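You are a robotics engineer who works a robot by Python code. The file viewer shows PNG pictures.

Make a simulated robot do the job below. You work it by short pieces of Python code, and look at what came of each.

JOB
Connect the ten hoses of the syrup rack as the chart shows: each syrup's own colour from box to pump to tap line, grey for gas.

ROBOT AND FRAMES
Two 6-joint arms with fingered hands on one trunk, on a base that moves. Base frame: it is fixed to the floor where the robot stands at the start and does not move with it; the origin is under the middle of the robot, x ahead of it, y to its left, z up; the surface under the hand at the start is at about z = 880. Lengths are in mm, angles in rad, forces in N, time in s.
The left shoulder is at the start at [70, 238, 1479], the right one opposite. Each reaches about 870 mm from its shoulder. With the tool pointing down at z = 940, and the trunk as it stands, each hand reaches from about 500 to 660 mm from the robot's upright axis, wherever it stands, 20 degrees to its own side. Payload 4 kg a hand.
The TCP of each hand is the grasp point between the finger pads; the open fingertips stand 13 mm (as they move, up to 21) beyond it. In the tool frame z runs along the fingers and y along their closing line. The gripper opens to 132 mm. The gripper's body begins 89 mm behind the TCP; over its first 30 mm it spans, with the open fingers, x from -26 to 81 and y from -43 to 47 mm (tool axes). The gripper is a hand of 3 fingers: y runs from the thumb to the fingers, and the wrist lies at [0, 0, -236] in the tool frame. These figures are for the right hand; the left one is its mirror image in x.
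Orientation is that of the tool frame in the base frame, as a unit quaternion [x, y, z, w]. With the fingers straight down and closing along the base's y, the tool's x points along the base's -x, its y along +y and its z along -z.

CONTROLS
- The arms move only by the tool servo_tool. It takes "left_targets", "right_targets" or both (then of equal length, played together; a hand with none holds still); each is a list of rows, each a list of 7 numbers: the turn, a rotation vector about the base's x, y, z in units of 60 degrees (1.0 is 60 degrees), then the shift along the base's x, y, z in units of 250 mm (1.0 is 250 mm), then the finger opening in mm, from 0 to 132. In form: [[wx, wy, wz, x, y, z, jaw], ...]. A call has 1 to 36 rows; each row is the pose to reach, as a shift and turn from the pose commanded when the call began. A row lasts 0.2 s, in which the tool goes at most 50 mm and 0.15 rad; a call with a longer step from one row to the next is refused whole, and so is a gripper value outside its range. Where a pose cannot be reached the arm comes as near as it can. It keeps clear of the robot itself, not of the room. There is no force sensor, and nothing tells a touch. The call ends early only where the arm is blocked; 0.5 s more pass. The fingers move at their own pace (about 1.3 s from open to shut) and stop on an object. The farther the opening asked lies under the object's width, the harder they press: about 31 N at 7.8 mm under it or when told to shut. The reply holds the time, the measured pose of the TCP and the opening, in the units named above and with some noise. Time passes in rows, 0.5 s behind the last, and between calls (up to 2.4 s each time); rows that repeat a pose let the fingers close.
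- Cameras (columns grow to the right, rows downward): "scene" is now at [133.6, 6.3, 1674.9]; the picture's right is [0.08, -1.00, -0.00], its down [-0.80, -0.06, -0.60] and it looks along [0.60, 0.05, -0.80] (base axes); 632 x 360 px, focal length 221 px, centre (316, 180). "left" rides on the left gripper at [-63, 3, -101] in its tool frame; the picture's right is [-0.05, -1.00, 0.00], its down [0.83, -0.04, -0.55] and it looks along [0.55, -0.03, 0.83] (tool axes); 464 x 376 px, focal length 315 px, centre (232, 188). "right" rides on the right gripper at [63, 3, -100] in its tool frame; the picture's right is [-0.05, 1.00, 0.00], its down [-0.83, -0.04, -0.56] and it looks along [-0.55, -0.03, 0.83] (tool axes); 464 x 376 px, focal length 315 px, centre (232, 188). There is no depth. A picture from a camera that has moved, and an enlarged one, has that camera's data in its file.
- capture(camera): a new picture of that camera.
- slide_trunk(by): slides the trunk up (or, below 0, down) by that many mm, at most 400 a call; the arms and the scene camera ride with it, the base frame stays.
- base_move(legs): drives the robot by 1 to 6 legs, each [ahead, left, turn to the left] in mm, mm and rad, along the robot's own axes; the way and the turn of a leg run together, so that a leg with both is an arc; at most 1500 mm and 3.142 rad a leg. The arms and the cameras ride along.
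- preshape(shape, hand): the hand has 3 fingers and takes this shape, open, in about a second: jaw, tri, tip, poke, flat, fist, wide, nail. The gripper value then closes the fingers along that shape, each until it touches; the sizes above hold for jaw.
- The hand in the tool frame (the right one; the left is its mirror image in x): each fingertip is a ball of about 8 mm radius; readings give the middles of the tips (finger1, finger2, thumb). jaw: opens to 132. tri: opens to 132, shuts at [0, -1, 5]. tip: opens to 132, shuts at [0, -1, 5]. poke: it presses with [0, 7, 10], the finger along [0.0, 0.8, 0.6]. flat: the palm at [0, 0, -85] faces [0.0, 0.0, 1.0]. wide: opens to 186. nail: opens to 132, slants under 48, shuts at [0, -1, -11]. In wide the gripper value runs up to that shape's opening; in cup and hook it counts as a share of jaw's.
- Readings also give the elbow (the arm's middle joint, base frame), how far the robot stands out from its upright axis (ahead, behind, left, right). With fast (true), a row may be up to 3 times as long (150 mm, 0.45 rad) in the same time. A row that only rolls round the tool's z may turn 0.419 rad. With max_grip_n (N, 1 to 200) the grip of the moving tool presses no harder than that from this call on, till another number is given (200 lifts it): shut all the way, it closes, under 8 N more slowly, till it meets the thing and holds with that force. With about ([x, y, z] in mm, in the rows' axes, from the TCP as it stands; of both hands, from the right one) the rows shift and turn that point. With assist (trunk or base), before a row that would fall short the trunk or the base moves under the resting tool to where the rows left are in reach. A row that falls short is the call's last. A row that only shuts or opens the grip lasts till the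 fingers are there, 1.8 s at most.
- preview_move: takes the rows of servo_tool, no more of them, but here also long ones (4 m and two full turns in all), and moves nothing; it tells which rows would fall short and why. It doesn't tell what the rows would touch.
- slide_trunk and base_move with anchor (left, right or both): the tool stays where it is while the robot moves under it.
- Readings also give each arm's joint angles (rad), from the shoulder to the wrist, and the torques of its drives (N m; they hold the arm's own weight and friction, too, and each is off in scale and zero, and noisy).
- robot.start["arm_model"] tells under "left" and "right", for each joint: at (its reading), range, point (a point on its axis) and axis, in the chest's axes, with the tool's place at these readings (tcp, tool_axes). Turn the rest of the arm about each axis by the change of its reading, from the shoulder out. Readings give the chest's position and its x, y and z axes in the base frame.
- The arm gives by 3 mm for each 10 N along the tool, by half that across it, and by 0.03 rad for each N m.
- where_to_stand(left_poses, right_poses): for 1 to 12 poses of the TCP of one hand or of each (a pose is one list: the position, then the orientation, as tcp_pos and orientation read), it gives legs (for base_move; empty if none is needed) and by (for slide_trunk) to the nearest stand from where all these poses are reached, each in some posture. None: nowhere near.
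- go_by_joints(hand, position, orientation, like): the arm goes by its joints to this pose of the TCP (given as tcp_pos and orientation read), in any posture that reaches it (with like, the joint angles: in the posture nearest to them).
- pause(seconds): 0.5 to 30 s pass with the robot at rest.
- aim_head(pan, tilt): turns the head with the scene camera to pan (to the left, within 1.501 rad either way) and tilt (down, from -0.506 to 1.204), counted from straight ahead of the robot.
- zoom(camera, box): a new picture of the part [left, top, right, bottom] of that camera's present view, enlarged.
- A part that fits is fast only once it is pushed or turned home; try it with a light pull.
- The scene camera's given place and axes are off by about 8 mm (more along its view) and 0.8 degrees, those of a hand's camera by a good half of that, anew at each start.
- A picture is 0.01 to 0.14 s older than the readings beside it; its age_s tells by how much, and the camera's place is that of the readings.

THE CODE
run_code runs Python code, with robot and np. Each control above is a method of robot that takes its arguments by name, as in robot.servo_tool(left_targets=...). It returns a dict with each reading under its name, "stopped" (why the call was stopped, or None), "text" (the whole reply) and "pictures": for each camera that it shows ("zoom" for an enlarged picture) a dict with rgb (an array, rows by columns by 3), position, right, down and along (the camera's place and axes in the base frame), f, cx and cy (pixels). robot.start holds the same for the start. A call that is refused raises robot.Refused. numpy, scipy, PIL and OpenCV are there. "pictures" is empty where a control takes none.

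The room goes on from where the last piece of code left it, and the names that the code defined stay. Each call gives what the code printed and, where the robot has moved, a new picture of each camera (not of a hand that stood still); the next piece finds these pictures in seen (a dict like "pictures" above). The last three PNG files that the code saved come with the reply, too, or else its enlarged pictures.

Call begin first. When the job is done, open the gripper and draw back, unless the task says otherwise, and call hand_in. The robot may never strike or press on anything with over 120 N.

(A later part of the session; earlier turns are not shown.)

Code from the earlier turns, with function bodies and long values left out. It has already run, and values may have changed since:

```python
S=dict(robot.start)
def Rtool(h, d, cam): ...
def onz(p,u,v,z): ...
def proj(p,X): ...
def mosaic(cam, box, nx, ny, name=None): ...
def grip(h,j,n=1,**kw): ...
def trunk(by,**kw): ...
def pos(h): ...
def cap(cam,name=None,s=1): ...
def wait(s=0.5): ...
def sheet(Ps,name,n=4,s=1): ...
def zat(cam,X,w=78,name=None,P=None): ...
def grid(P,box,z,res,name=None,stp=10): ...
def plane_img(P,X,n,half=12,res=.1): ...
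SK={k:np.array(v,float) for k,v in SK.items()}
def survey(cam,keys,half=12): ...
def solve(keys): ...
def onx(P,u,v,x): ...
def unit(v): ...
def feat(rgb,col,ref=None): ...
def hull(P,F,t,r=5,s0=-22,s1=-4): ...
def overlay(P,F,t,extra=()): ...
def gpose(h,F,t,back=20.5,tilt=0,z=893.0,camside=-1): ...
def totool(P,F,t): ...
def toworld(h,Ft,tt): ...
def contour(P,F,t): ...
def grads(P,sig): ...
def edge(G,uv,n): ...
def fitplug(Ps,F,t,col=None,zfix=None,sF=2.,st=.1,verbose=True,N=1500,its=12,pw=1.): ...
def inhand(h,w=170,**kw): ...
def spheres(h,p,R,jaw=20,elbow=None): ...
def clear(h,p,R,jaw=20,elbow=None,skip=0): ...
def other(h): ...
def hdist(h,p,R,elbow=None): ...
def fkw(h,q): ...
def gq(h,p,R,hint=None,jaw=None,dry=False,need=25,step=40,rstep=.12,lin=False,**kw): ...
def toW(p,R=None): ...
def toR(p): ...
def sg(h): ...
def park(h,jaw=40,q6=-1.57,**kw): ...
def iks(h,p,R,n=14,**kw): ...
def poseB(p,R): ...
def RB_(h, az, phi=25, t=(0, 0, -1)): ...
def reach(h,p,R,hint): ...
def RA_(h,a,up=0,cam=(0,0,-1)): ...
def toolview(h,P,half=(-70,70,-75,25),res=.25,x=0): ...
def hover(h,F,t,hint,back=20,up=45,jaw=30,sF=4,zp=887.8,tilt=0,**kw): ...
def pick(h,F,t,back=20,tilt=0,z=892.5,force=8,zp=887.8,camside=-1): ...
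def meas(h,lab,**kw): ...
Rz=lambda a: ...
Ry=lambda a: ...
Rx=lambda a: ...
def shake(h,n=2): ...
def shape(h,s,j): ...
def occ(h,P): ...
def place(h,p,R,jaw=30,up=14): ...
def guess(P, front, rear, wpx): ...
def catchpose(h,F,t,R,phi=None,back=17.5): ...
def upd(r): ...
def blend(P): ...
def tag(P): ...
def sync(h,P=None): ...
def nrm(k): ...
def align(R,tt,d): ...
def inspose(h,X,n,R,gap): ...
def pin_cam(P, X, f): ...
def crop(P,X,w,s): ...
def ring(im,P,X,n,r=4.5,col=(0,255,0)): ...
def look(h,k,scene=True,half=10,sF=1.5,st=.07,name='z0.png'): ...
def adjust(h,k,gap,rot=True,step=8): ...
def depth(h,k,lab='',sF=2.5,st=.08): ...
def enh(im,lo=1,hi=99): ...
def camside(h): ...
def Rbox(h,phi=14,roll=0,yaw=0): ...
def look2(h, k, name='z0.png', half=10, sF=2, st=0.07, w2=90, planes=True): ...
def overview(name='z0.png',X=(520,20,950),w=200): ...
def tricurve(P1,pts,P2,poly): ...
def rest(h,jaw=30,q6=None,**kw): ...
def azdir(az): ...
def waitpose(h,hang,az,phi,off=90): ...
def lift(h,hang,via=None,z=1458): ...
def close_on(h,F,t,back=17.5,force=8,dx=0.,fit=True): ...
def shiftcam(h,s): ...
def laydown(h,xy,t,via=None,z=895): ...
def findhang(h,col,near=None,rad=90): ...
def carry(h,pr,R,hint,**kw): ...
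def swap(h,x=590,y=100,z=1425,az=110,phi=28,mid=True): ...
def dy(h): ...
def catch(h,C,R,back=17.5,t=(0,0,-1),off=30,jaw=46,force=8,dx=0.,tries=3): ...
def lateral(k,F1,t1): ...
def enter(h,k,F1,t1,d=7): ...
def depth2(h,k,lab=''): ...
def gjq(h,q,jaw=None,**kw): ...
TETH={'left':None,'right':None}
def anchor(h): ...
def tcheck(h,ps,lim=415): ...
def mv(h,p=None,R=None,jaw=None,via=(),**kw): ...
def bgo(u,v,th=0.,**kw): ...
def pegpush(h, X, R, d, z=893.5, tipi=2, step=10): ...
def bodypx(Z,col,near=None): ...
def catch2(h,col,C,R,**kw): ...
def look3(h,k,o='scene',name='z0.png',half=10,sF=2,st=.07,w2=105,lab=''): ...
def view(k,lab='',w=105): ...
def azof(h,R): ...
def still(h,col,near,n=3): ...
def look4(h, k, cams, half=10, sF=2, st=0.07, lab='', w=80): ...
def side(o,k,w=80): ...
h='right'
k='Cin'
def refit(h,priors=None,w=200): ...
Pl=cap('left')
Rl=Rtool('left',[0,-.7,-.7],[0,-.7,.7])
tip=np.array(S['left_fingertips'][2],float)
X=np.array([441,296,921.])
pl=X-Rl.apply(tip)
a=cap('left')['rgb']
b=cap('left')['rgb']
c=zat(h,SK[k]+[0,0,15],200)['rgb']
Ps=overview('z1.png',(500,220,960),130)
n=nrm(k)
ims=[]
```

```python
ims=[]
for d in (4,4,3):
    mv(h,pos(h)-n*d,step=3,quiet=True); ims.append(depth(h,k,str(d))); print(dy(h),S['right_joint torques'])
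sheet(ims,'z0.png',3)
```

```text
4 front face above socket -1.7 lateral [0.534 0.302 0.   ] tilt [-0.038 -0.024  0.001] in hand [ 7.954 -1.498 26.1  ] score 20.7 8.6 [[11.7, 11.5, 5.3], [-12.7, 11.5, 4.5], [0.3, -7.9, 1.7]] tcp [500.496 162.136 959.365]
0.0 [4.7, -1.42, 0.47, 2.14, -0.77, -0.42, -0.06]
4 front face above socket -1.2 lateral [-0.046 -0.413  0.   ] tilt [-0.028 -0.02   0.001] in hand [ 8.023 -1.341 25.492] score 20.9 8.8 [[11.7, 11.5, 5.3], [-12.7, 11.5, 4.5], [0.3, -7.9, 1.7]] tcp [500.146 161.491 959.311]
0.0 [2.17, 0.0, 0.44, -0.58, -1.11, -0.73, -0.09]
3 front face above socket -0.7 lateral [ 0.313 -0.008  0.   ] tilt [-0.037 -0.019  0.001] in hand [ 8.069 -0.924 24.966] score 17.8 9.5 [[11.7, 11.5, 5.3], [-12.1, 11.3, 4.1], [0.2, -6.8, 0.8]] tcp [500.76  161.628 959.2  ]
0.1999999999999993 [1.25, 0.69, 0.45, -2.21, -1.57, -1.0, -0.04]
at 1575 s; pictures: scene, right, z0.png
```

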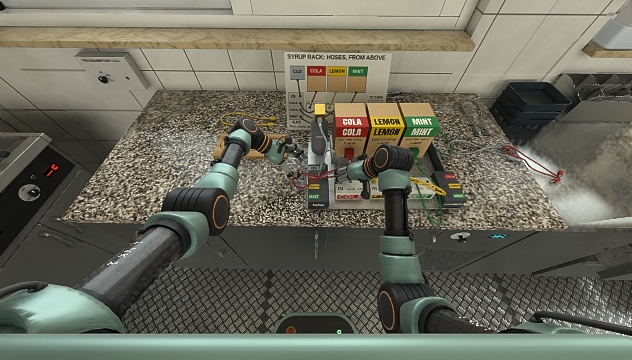

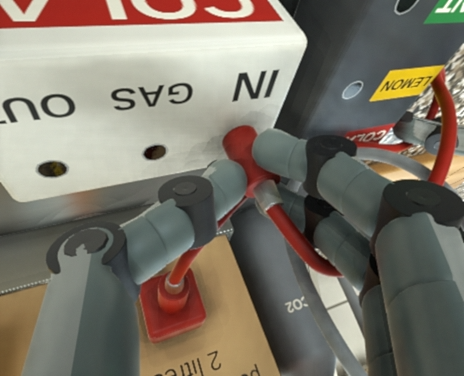

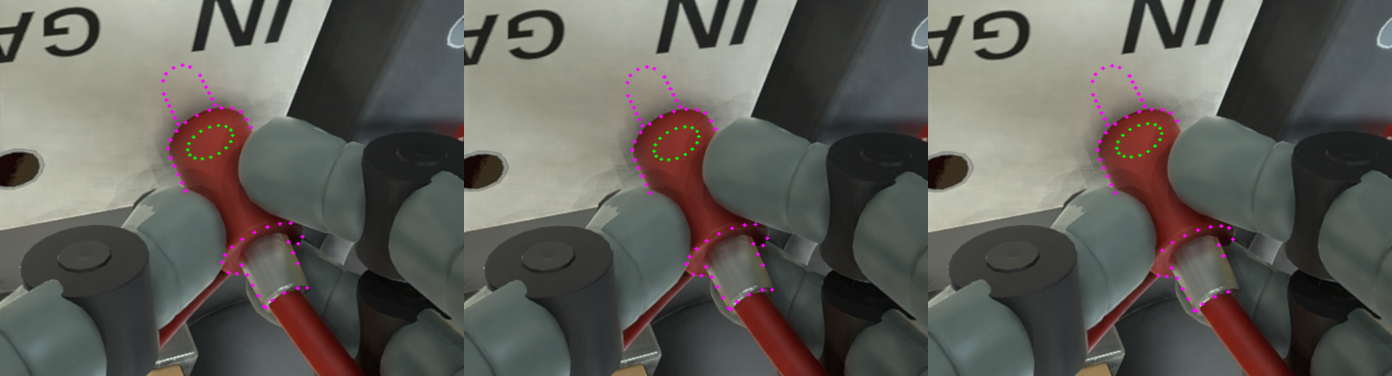

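```python
mv(h,pos(h)+n*18,step=6,quiet=True); a=depth(h,k,'pull'); print(S['right_joint torques'])
grip(h,30,1,max_grip_n=10); TETH[h]=None
mv(h,pos(h)+[-65,-40,35],via=[(pos(h)+[-24,-12,8],None,None)],step=15,quiet=True); b=cap(h)['rgb']
mv(h,pos(h)+[-30,-30,70],step=25,quiet=True)
mv('left',pos('left')+[-15,10,60],step=15,quiet=True)
sheet([a,b,cap('left')['rgb']],'z0.png',3); Ps=overview('z1.png',(500,200,960),150)
```

```text
pull front face above socket -0.8 lateral [-0.533  0.168  0.   ] tilt [-0.028 -0.013  0.   ] in hand [ 8.189 -1.659 26.46 ] score 20.4 8.2 [[11.7, 11.5, 5.3], [-12.4, 11.0, 5.2], [0.2, -7.7, 1.6]] tcp [499.872 162.248 960.835]
[13.9, -3.76, 0.5, 9.34, 0.73, 1.24, -0.03]
at 1581 s; pictures: scene, right, left, z0.png, z1.png
```

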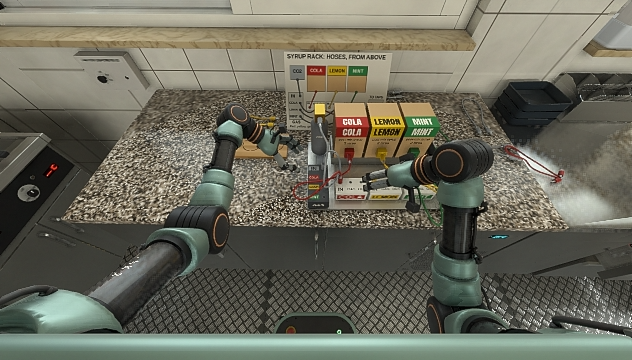

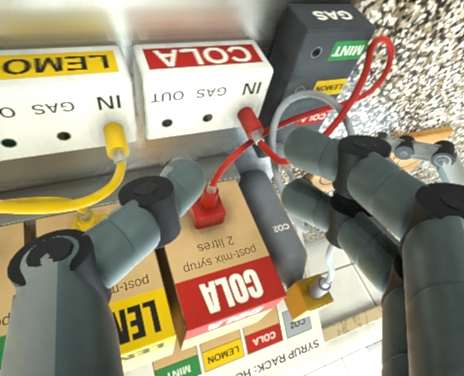

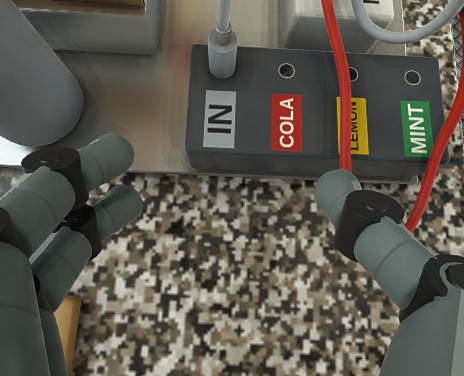

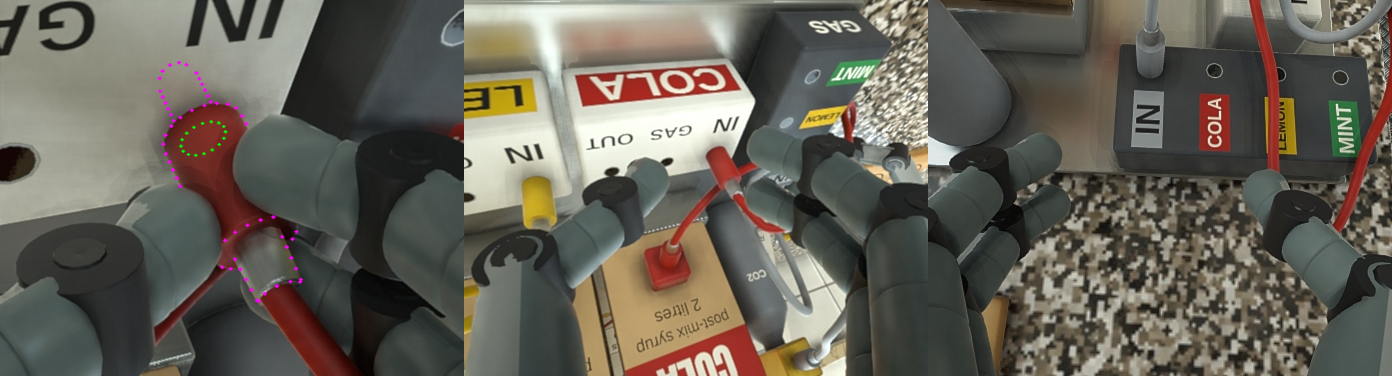

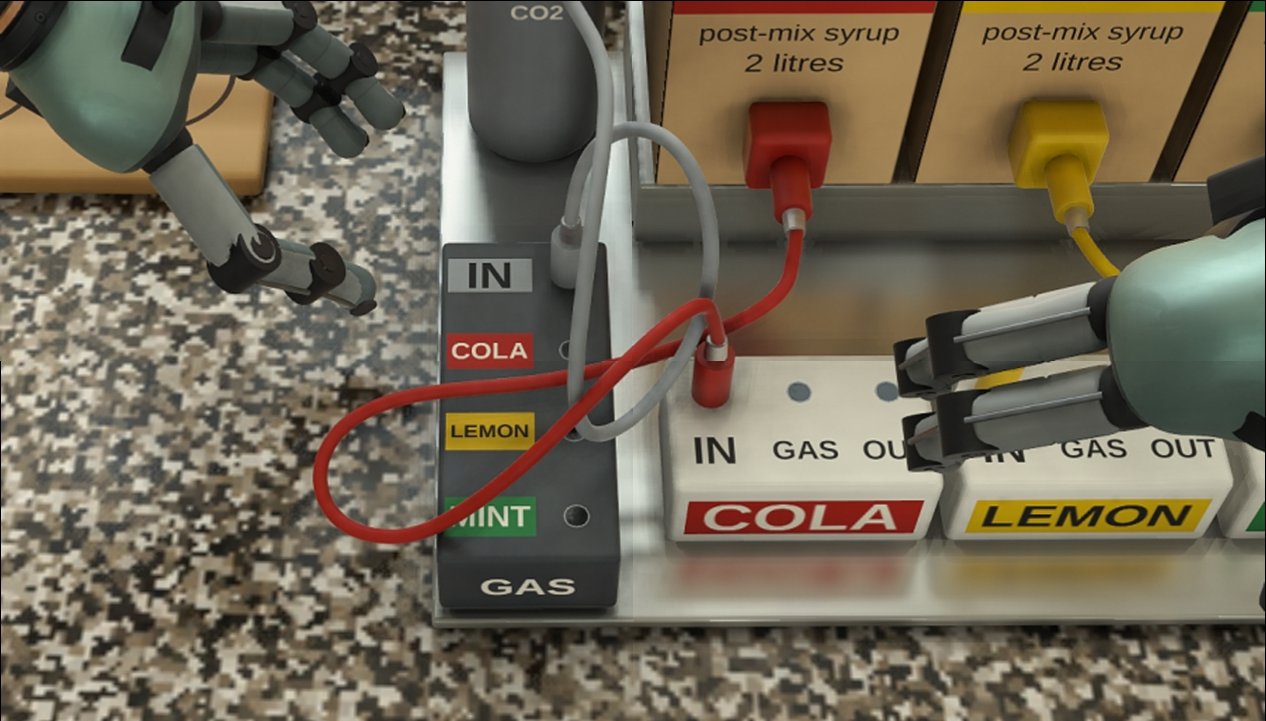

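```python
mv('right',pos('right')+[-10,-60,60],step=30,quiet=True); rest('right',quiet=True)
Ro=Rtool('left',[.15,-.97,.15],[0,0,1])
gq('left',[480,440,1060],Ro,hint=[.1,.3,0,1.7,1.3,-1.3,.3],jaw=110,lin=True,quiet=True)
Pl=mosaic('left',[100,0,400,243],2,2,'z0.png'); Ps=overview('z1.png',(500,200,980),150)
print(Pl['rgb'].shape)
```

```text
(751, 928, 3)
at 1588 s; pictures: scene, right, left, z0.png, z1.png
```

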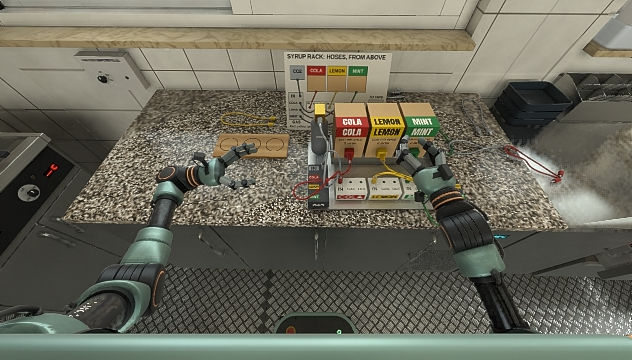

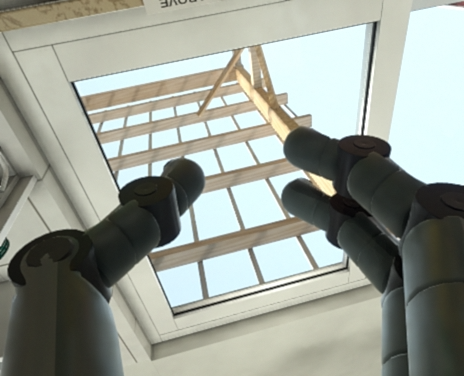

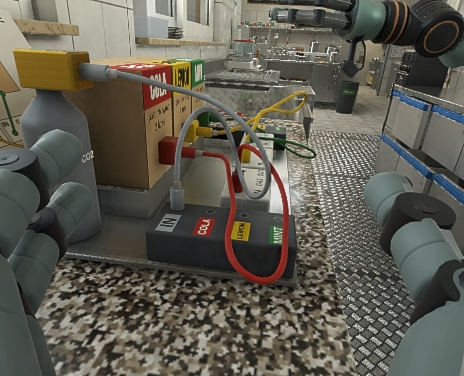

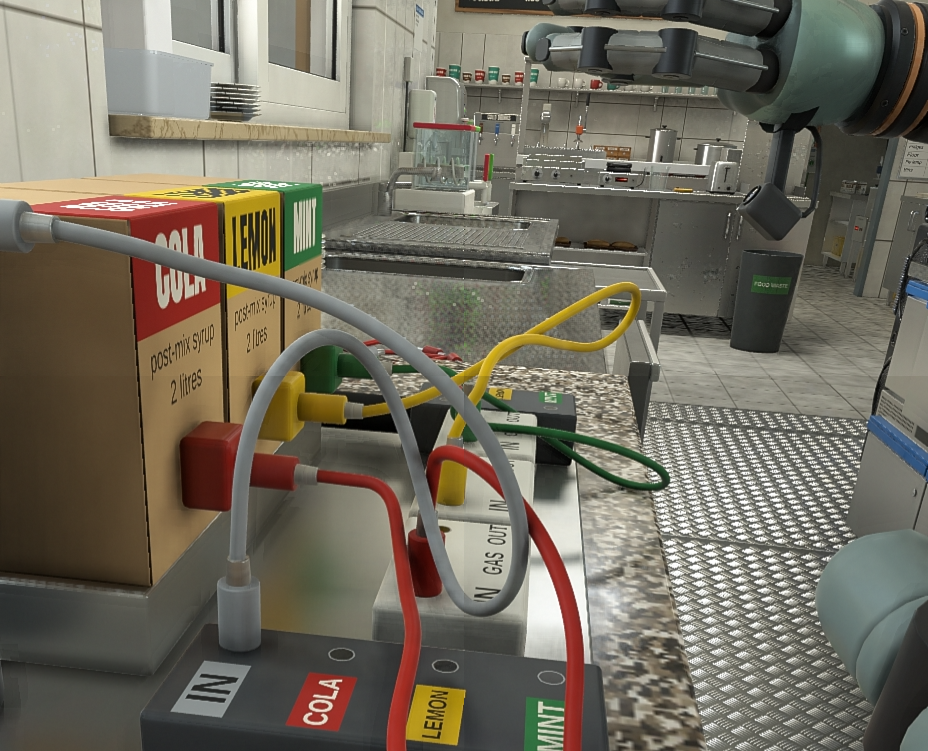

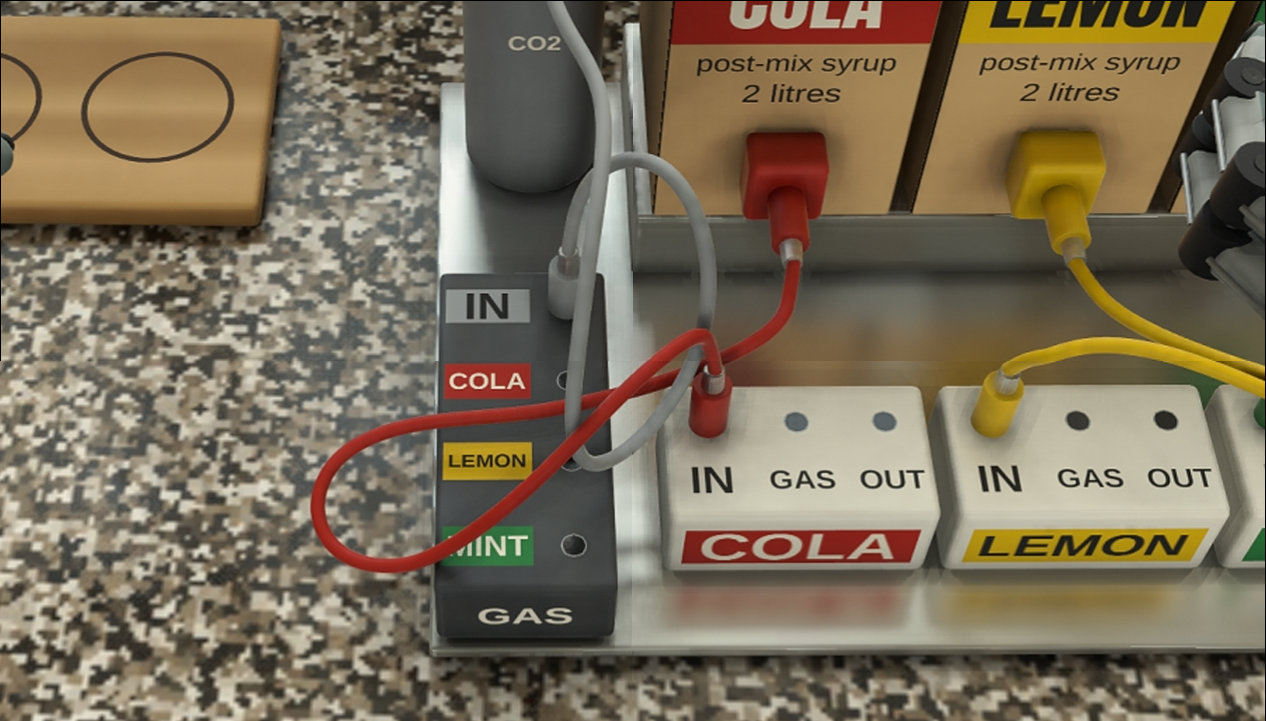

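```python
mv('left',pos('left')+[-30,30,80],step=30,quiet=True); rest('left',quiet=True)
trunk(120)
bgo(30,-490,0)
M=mosaic('scene',[230,115,410,240],3,3)
grid(M,[430,1110,-800,-130],884,.65,'z0.png',50);
```

```text
chest [-103.1, 244.9, 1480.5] None
base [  25.341 -491.335   -0.01 ]
at 1602 s; pictures: scene, right, left, z0.png
```

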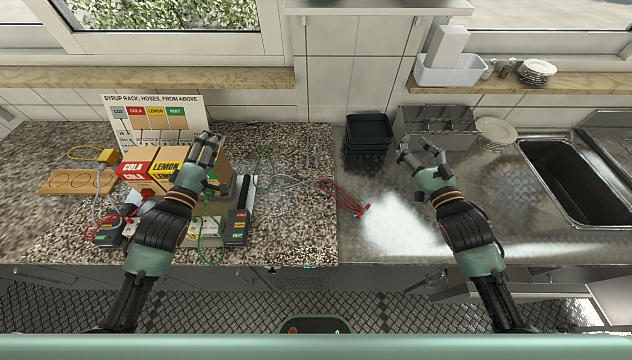

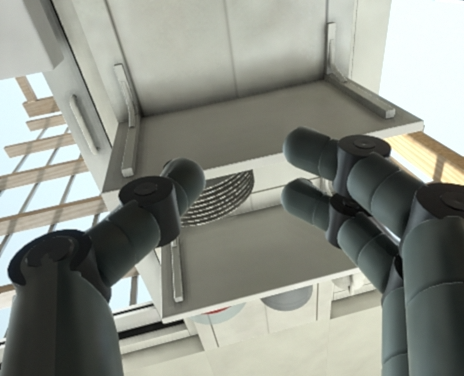

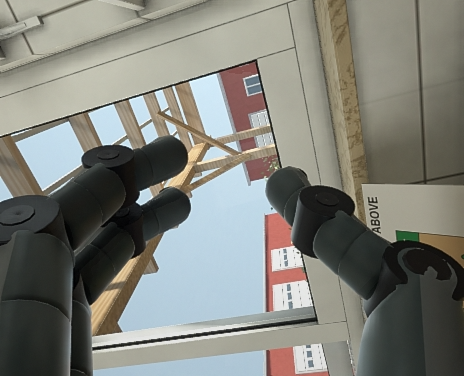

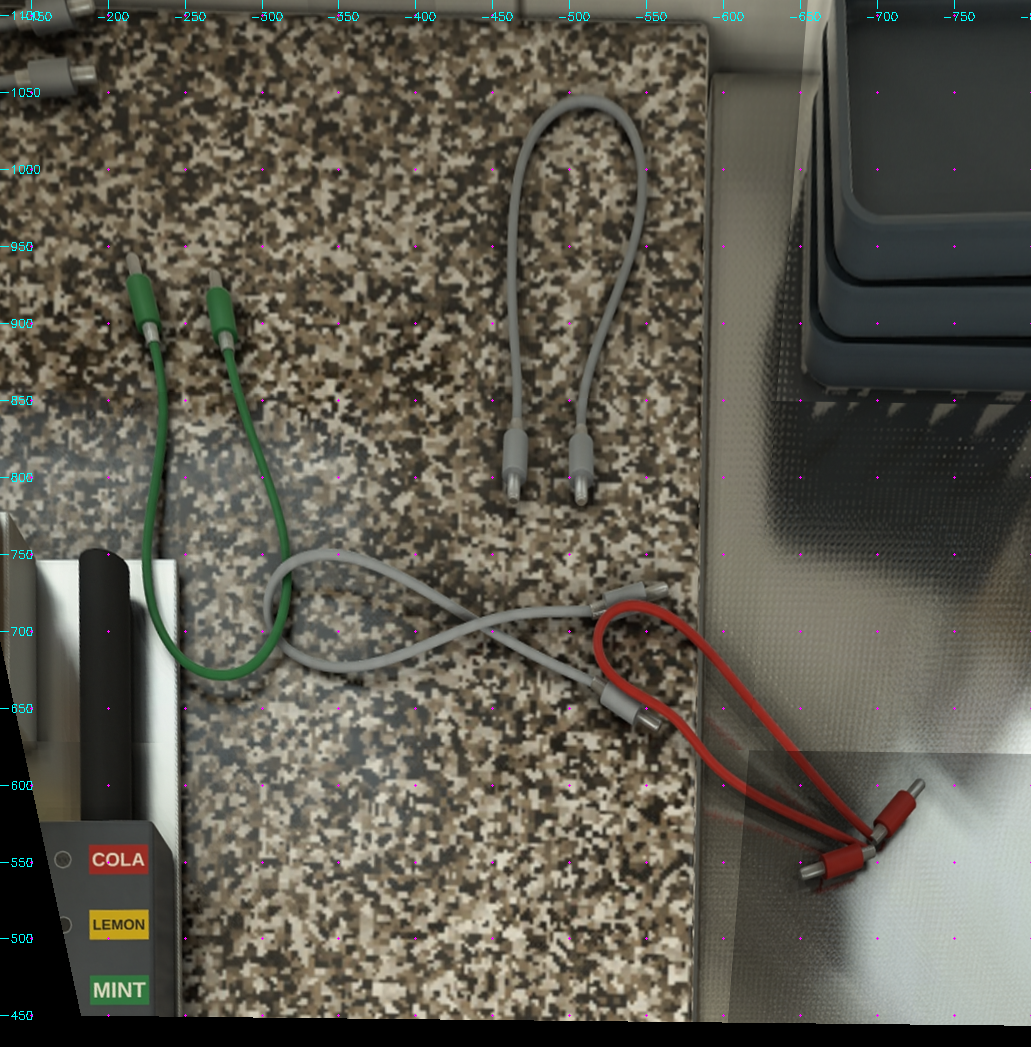

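```python
h='right'
P=cap('scene'); C=onz(P,*proj(P,[585,-714,884]),858); ta=unit([.8,-.6,0]); Fa=C+13*ta; print(Fa)
bgo(40,-520,0)
p,R=gpose(h,Fa,ta,back=22,z=847.4,camside=1); park(h,jaw=28,q6=2.0,quiet=True); shape(h,'nail',29)
gq(h,p+[0,0,45],R,hint=[.4,0,0,1.1,0,-1.5,2.2],lin=True)
P=sync(h); Zh=occ(h,zat(h,Fa-10*ta,200,P=P)); Fa,ta=fitplug([Zh],Fa,ta,zfix=858,sF=4,st=.15,N=2500)
sheet([overlay(Zh,Fa,ta)],'z0.png',1)
```

```text
[ 609.272 -728.57   858.   ]
base [  35.538 -517.161   -0.003] 
right [ 592.962 -716.527  893.   ] q [ 0.482 -0.075  0.     0.929 -0.068 -1.412  2.262] gap 29.3
plug F [ 606.133 -725.941  857.708] t [ 0.768 -0.64  -0.008] score 51.9
at 1617 s; pictures: scene, right, left, z0.png
```

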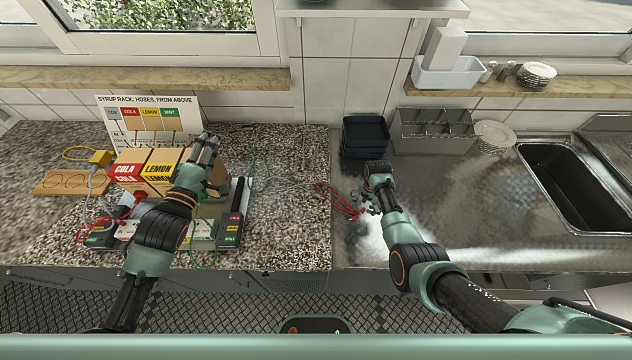

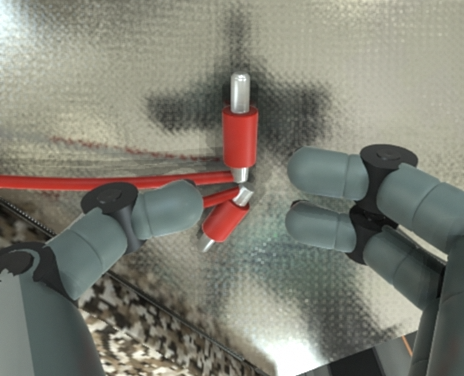

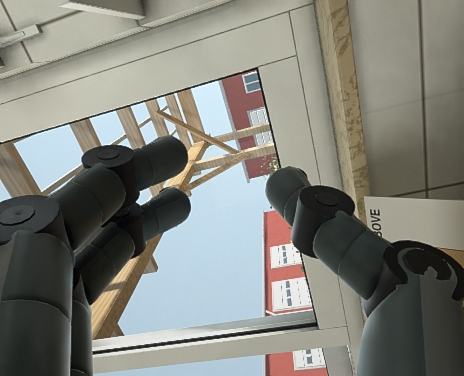

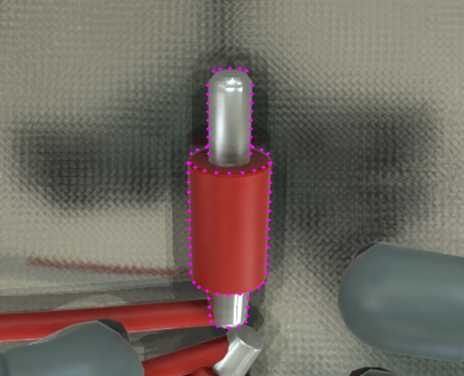

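```python
hang=toW([540,85,0]); print(hang)
p,R=waitpose('left',hang,112,28,off=115)
gq('left',p+[0,0,15],R,hint=[.3,0,0,1.4,.5,-1.5,-2.7],jaw=46,quiet=True)
im=pick(h,Fa,ta,z=847.0,back=21,force=5,zp=857.9,camside=1); ims=[im]
if S['right_finger_gap']>6:
    mv(h,pos(h)+[0,0,60],step=8,quiet=True); ims.append(zat(h,pos(h),220)['rgb']); print(S['right_finger_gap'],S['right_fingertips'])
    gq(h,[610,-660,1130],Rtool(h,[.55,.15,-.8],[.8,.1,.55]),hint=[.4,0,0,1.5,.3,-1.3,1.6],lin=True,step=25,need=8); ims.append(zat(h,pos(h),220)['rgb'])
sheet(ims,'z0.png',3)
overview('z1.png',(620,-600,950),200);
```

```text
[ 575.807 -433.683    0.   ]
plug F [ 605.013 -725.196  857.588] t [ 0.765 -0.643 -0.009] score 51.7
down [ 589.027 -712.131  847.506] want [ 588.938 -711.684  847.   ]
gap 8.8 [[12.6, 12.0, -11.5], [-11.6, 9.6, -11.3], [-0.4, -15.3, -12.1]]
8.8 [[12.6, 12.0, -11.5], [-11.6, 9.6, -11.3], [-0.4, -15.3, -12.1]]
Traceback (most recent call last):
  File "code210", line 7, in <module>
    gq(h,[610,-660,1130],Rtool(h,[.55,.15,-.8],[.8,.1,.55]),hint=[.4,0,0,1.5,.3,-1.3,1.6],lin=True,step=25,need=8); ims.append(zat(h,pos(h),220)['rgb'])
    ~~^^^^^^^^^^^^^^^^^^^^^^^^^^^^^^^^^^^^^^^^^^^^^^^^^^^^^^^^^^^^^^^^^^^^^^^^^^^^^^^^^^^^^^^^^^^^^^^^^^^^^^^^^^^^
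  File "code31", line 51, in gq
    return mv(h,via=[(a,b,j) for a,b,_ in W[:-1]],p=p,R=R,jaw=j,step=49,rstep=.149,**kw)
  File "code125", line 14, in mv
    tcheck(h,[np.array(w[0],float) for w in list(via)+[(p,)] if w[0] is not None]+[pos(h)]); return _mv0(h,p,R,jaw,via=via,**kw)
                                                                                                    ~~~~^^^^^^^^^^^^^^^^^^^^^^^^
  File "code19", line 38, in mv
    if 'every row is in reach' not in t: raise Short(t.split('\n')[0])
                                         ^^^^^^^^^^^^^^^^^^^^^^^^^^^^^
Short: right hand would fall short: row 10, 11, 12 (row 10: the arm would meet the robot's body; short by 18.0 mm and 0.087 rad; no clear posture reaches the last pose from here; it does with the base 71.0 mm ahead and 71.0 to the left; it does with the tool turned by [0.209, 0.052, 0.157] rad about the base axes; with assist the robot looks for a place from which the rows are in reach)
at 1629 s; pictures: scene, right, left, 2418_zoom.png, 2426_zoom.png
```

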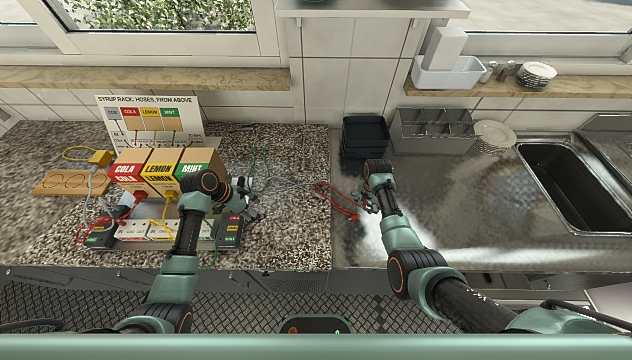

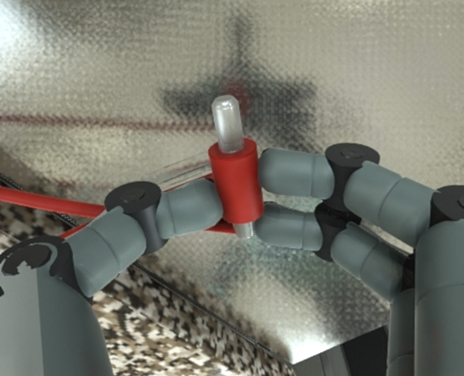

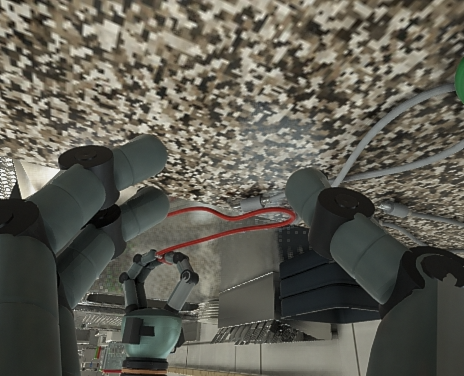

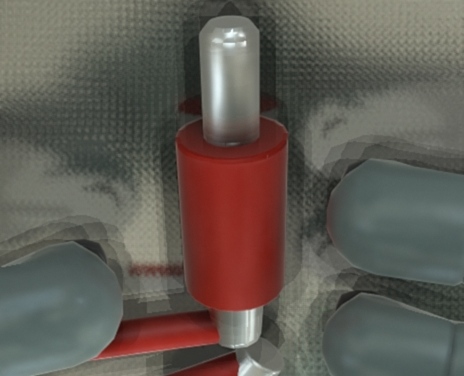

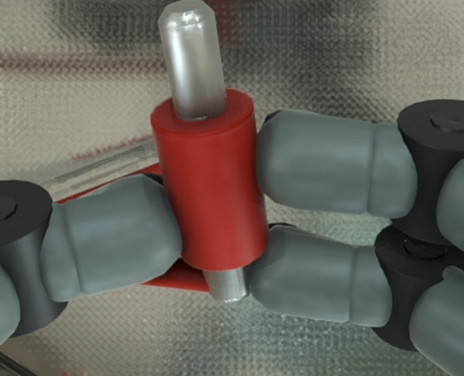

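```python
gq(h,[610,-690,1140],Rtool(h,[.55,.35,-.7],[.7,.1,.6]),hint=[.4,0,0,1.5,.5,-1.3,1.4],lin=True,step=25,need=8,quiet=True); a=zat(h,pos(h),220)['rgb']; print(S['right_finger_gap'])
gq(h,[600,-600,1350],RA_(h,70,0,(0,0,1)),hint=[.6,0,0,1.6,1.3,-1.4,.7],lin=True,step=25,need=8,quiet=True); print(S['right_finger_gap'])
gq(h,[hang[0]+15,hang[1],1455],RA_(h,90,0,(0,0,1)),hint=[.8,-.2,0,1.4,1.4,-1.5,.7],lin=True,step=18,need=8)
C,sp=still('left','red',hang)
sheet([a,zat(h,pos(h),220)['rgb']],'z0.png',2)
overview('z1.png',(600,-480,1100),220);
```

```text
8.8
8.7
right [ 593.035 -432.38  1455.5  ] q [ 0.71  -0.255  0.     1.602  1.316 -1.571  0.735] gap 8.7
hang px 260 249 w 18.0 -> [ 619.548 -459.452  971.179]
hang px 264 242 w 20.0 -> [ 608.82  -433.115  974.588]
hang px 268 237 w 20.0 -> [ 610.411 -430.387  971.291]
spread [10.728 29.065  3.409]
at 1649 s; pictures: scene, right, z0.png, z1.png
```

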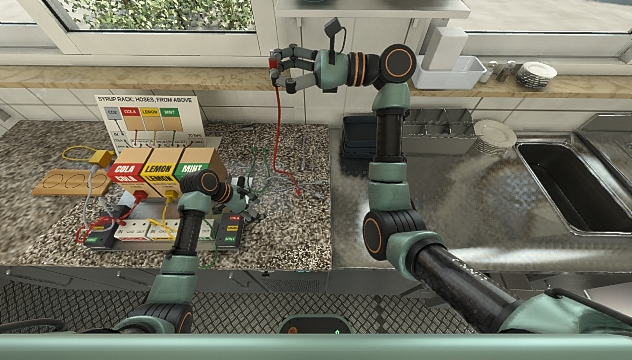

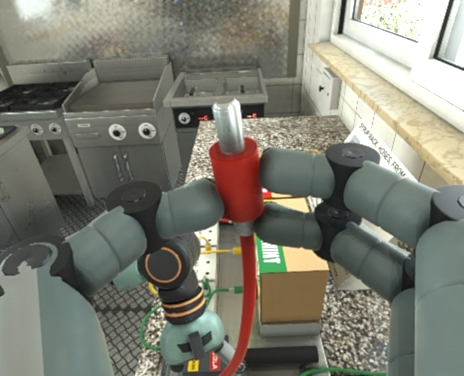

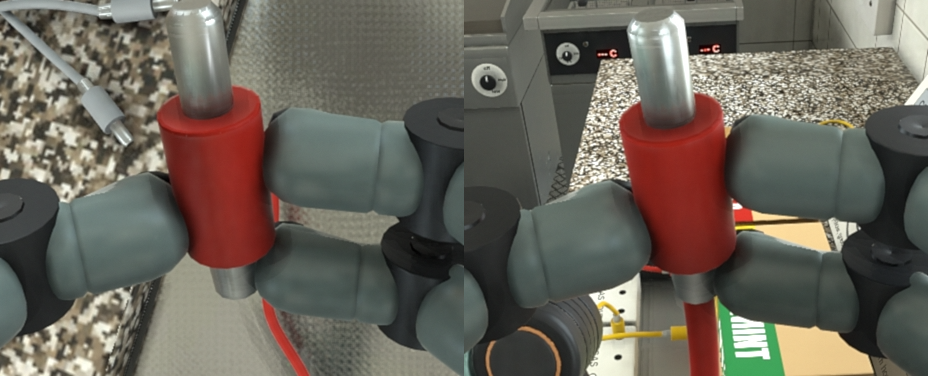

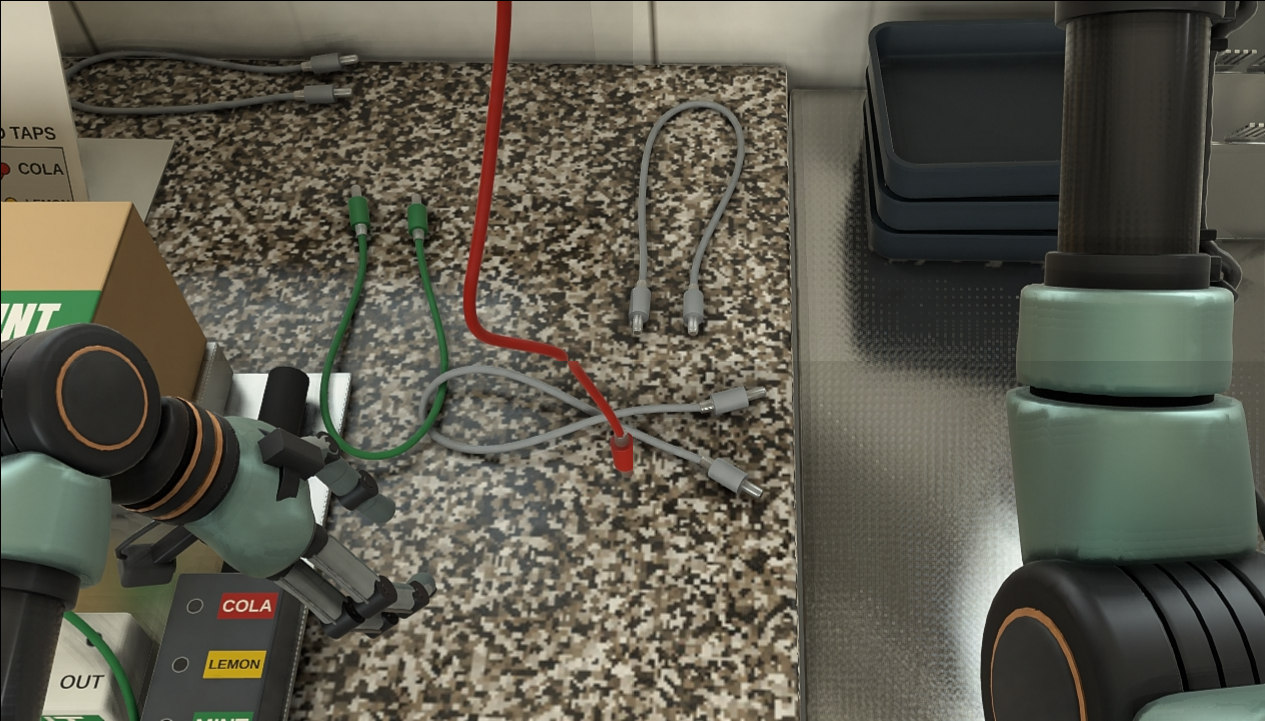

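```python
wait(2); C,sp=still('left','red',hang)
if sp<20: catch2('left','red',C,RB_('left',112,28))
print(S['right_finger_gap'],S['clock'])
```

```text
hang px 266 239 w 20.0 -> [ 609.397 -431.68   972.706]
hang px 268 240 w 20.0 -> [ 610.697 -431.193  972.838]
hang px 268 239 w 20.0 -> [ 611.122 -430.76   972.426]
spread [1.725 0.92  0.412]
hang px 223 219 w 28.0 -> [ 617.927 -443.472  966.882]
hang px 219 196 w 34.0 -> [ 622.954 -452.794  964.532]
plug F [ 623.389 -458.145  952.755] t [ 0.137  0.016 -0.99 ] score 14.7
Traceback (most recent call last):
  File "code212", line 2, in <module>
    if sp<20: catch2('left','red',C,RB_('left',112,28))
              ~~~~~~^^^^^^^^^^^^^^^^^^^^^^^^^^^^^^^^^^^
  File "code150", line 8, in catch2
    catch(h,C,R,off=0,**kw)
    ~~~~~^^^^^^^^^^^^^^^^^^
  File "code119", line 17, in catch
    F,t=fit(3.5,.1); m=target()-pos(h); print(' move',m,'t in tool',R.inv().apply(t))
        ~~~^^^^^^^^
  File "code119", line 7, in fit
    if fitplug.score<20: sheet(ims[-3:],'z0.png',3); raise Short('poor fit')
                                                     ^^^^^^^^^^^^^^^^^^^^^^^
Short: poor fit
at 1665 s; pictures: scene, left, z0.png
```

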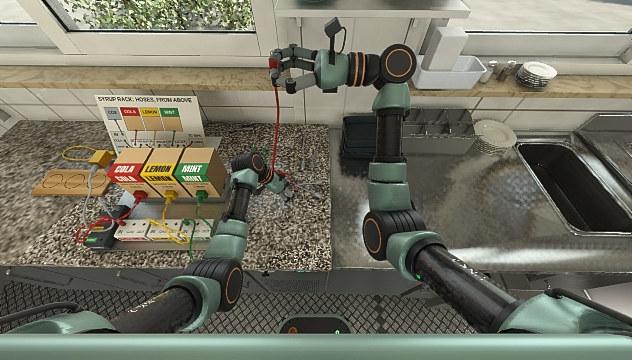

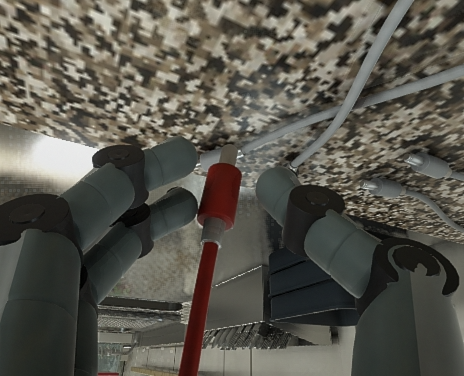

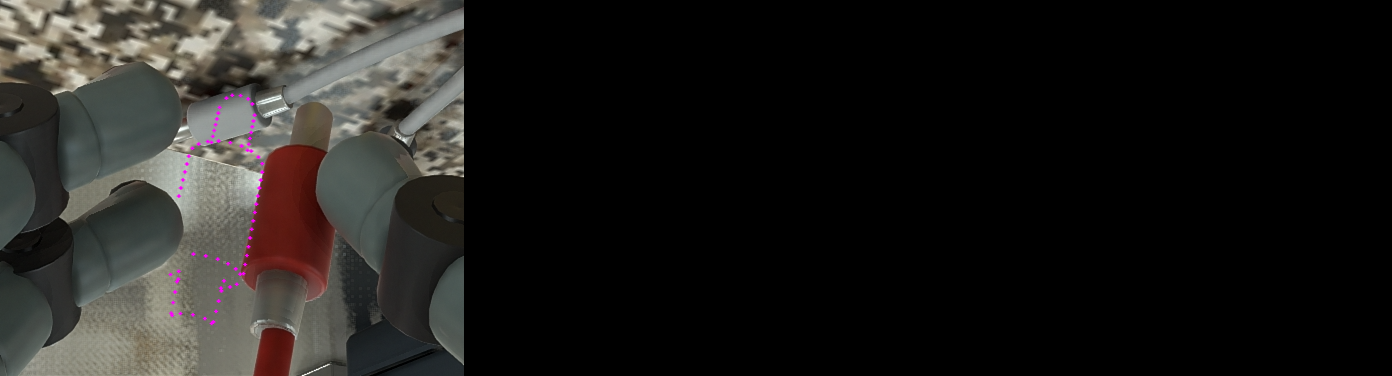

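```python
R=RB_('left',112,35); mv('left',pos('left')+10*azdir(112),R,jaw=46,step=10,rstep=.06,quiet=True); wait(1.5)
C,sp=still('left','red',hang)
if sp<6:
    t=np.array([0,0,-1.]); mv('left',C+13*t-17.5*t-R.apply([0,2.5,4.5]),R,step=8,quiet=True); C,sp=still('left','red',hang,2)
    catch('left',C,R,off=0)
print(S['right_finger_gap'],S['clock'])
```

```text
hang px 221 193 w 33.2 -> [ 619.604 -447.497  965.205]
hang px 221 193 w 33.2 -> [ 619.767 -447.378  965.189]
hang px 222 193 w 33.2 -> [ 620.25  -447.179  965.22 ]
spread [0.646 0.318 0.03 ]
hang px 227 179 w 39.6 -> [ 620.568 -445.974  965.83 ]
hang px 226 180 w 39.2 -> [ 620.912 -447.17   965.474]
spread [0.344 1.196 0.356]
plug F [ 621.553 -447.142  954.586] t [ 0.129 -0.021 -0.991] score 48.6
 move [0.478 0.223 2.866] t in tool [-0.514 -0.111  0.851]
 try 0 dx 0.0 dy 1.0 8.4 [[-12.4, 12.5, 4.7], [11.8, 11.5, 5.4], [0.2, -11.7, 4.4]]
left in hand [-6.226  2.153 21.307] [-0.436 -0.058  0.898] world [ 621.431 -451.257  955.507] [ 0.115 -0.132 -0.984] score 28.1
8.7 1675.3
at 1675 s; pictures: scene, left, z0.png
```

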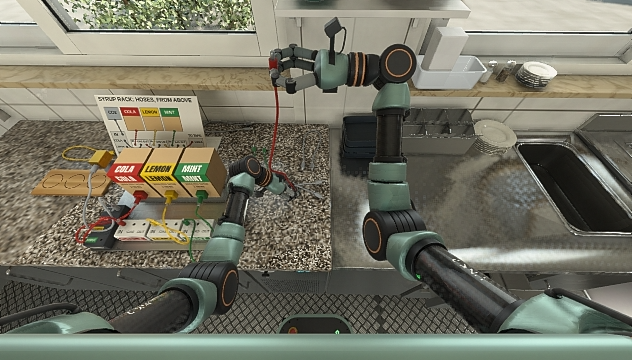

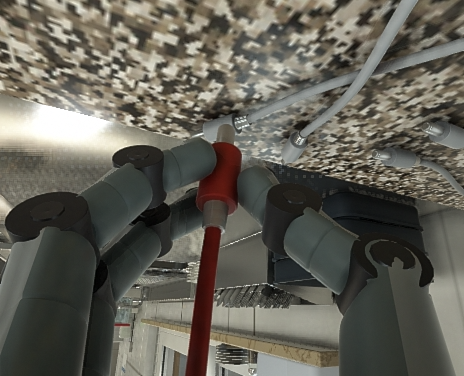

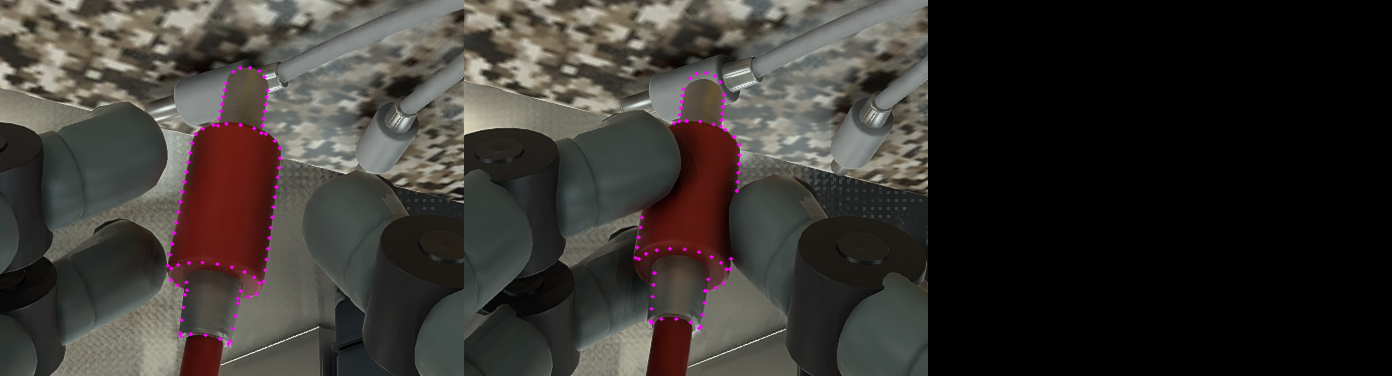

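```python
mv('left',pos('left')+[-60,0,25],step=20,quiet=True)
laydown('right',[500,-735],[-.8,.6,0],z=865)
print(pos('right'),dy('left'))
hang=swap('left',x=578,y=90)
print(hang,dy('left'),S['clock'])
C,sp=still('right','red',hang)
overview('z1.png',(600,-560,1100),220);
```

```text
gap 7.4
[ 515.929 -745.67   967.4  ] 0.8000000000000007
left [ 614.22  -610.174 1425.7  ] q [ 0.726 -0.243  0.     1.466  1.332 -1.548  0.618] gap 7.6
[[-12.0, 12.8, 5.0], [11.6, 9.9, 5.2], [1.0, -10.6, 3.2]]
[ 628.492 -538.841    0.   ] 2.9000000000000004 1719.2
hang px 253 238 w 24.0 -> [ 619.587 -553.902  973.612]
hang px 250 239 w 26.0 -> [ 616.483 -568.37   979.231]
hang px 246 235 w 26.0 -> [ 618.035 -570.31   976.945]
spread [ 3.104 16.408  5.619]
at 1725 s; pictures: scene, right, left, z1.png
```

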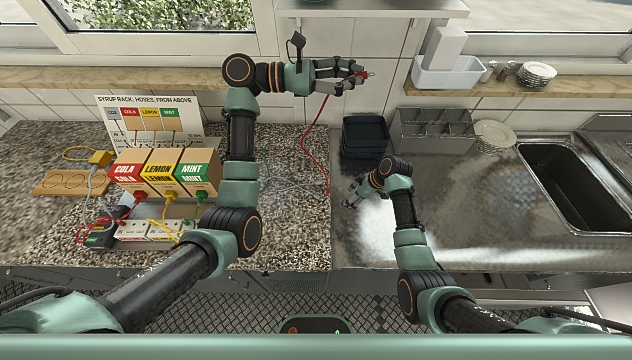

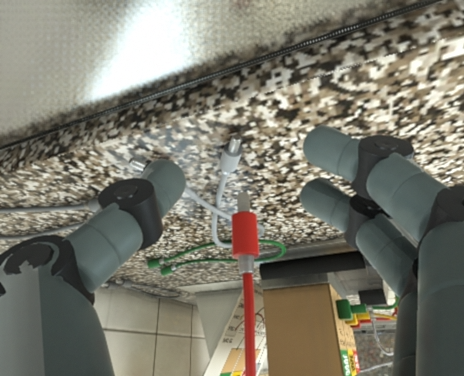

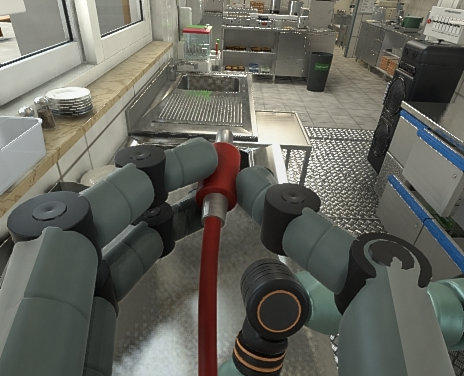

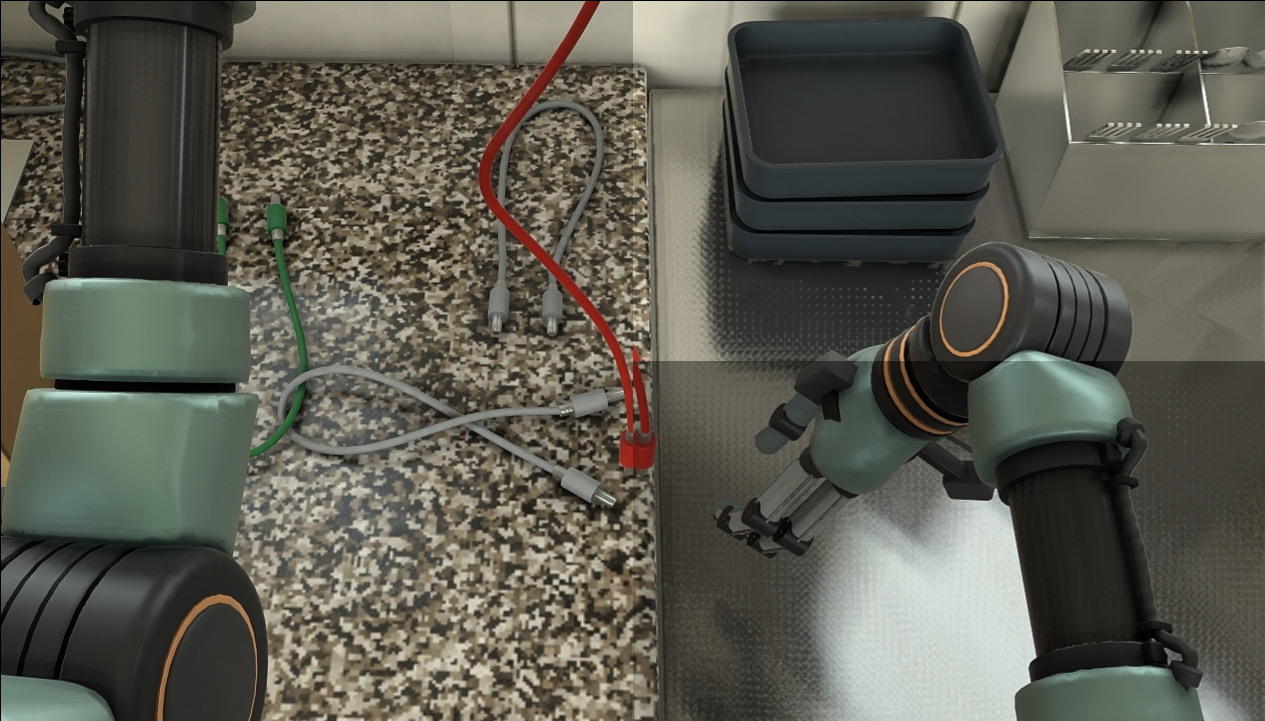

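```python
C,sp=still('right','red',hang,2)
catch2('right','red',C,RB_('right',-106,31))
print(dy('right'),dy('left'),S['clock'])
```

```text
hang px 245 234 w 26.0 -> [ 618.664 -570.857  976.45 ]
hang px 245 233 w 26.0 -> [ 618.731 -571.28   975.767]
spread [0.067 0.424 0.684]
hang px 251 205 w 30.0 -> [ 617.912 -568.782  975.632]
hang px 246 182 w 34.0 -> [ 620.511 -560.059  970.233]
plug F [ 619.217 -563.672  960.069] t [-0.012 -0.027 -1.   ] score 40.3
 move [ 5.57  15.607 -1.022] t in tool [0.54  0.004 0.842]
plug F [ 619.262 -565.456  961.201] t [-0.012 -0.029 -1.   ] score 40.0
 move [-1.796 -0.769 -0.072] t in tool [0.541 0.004 0.841]
 try 0 dx 0.0 dy 4.5 5.4 [[12.1, 12.7, 5.6], [-12.1, 8.2, 4.8], [-0.4, -11.4, 3.8]]
plug F [ 622.417 -566.339  961.056] t [-0.009 -0.092 -0.996] score 42.5
 move [ 3.101 -1.371  0.719] t in tool [ 0.591 -0.017  0.806]
plug F [ 618.373 -564.508  961.767] t [-0.005 -0.074 -0.997] score 36.3
 move [-3.96   1.677  0.416] t in tool [ 0.576 -0.015  0.818]
plug F [ 619.599 -566.455  961.211] t [-0.005 -0.09  -0.996] score 42.2
 move [ 0.338 -0.794 -1.114] t in tool [ 0.588 -0.02   0.809]
 try 1 dx -1.125 dy 5.3 7.2 [[12.1, 13.9, 6.0], [-11.2, 8.6, 4.7], [0.4, -10.8, 4.6]]
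plug F [ 621.57  -566.905  961.978] t [-0.001 -0.079 -0.997] score 43.6
 move [ 2.633 -2.986 -0.197] t in tool [ 0.579 -0.021  0.815]
plug F [ 619.732 -568.22   961.245] t [-0.02  -0.134 -0.991] score 40.9
 move [-1.522  0.62   0.583] t in tool [ 0.625 -0.018  0.78 ]
 try 2 dx -2.45 dy -2.7 7.8 [[12.8, 9.7, 3.8], [-11.8, 12.4, 4.6], [0.2, -12.8, 3.2]]
right in hand [ 1.421  2.628 15.855] [ 0.436 -0.026  0.9  ] world [ 620.428 -562.899  968.022] [ 0.051  0.079 -0.996] score 22.9
-2.700000000000001 3.5 1769.8
at 1770 s; pictures: scene, right, z0.png
```

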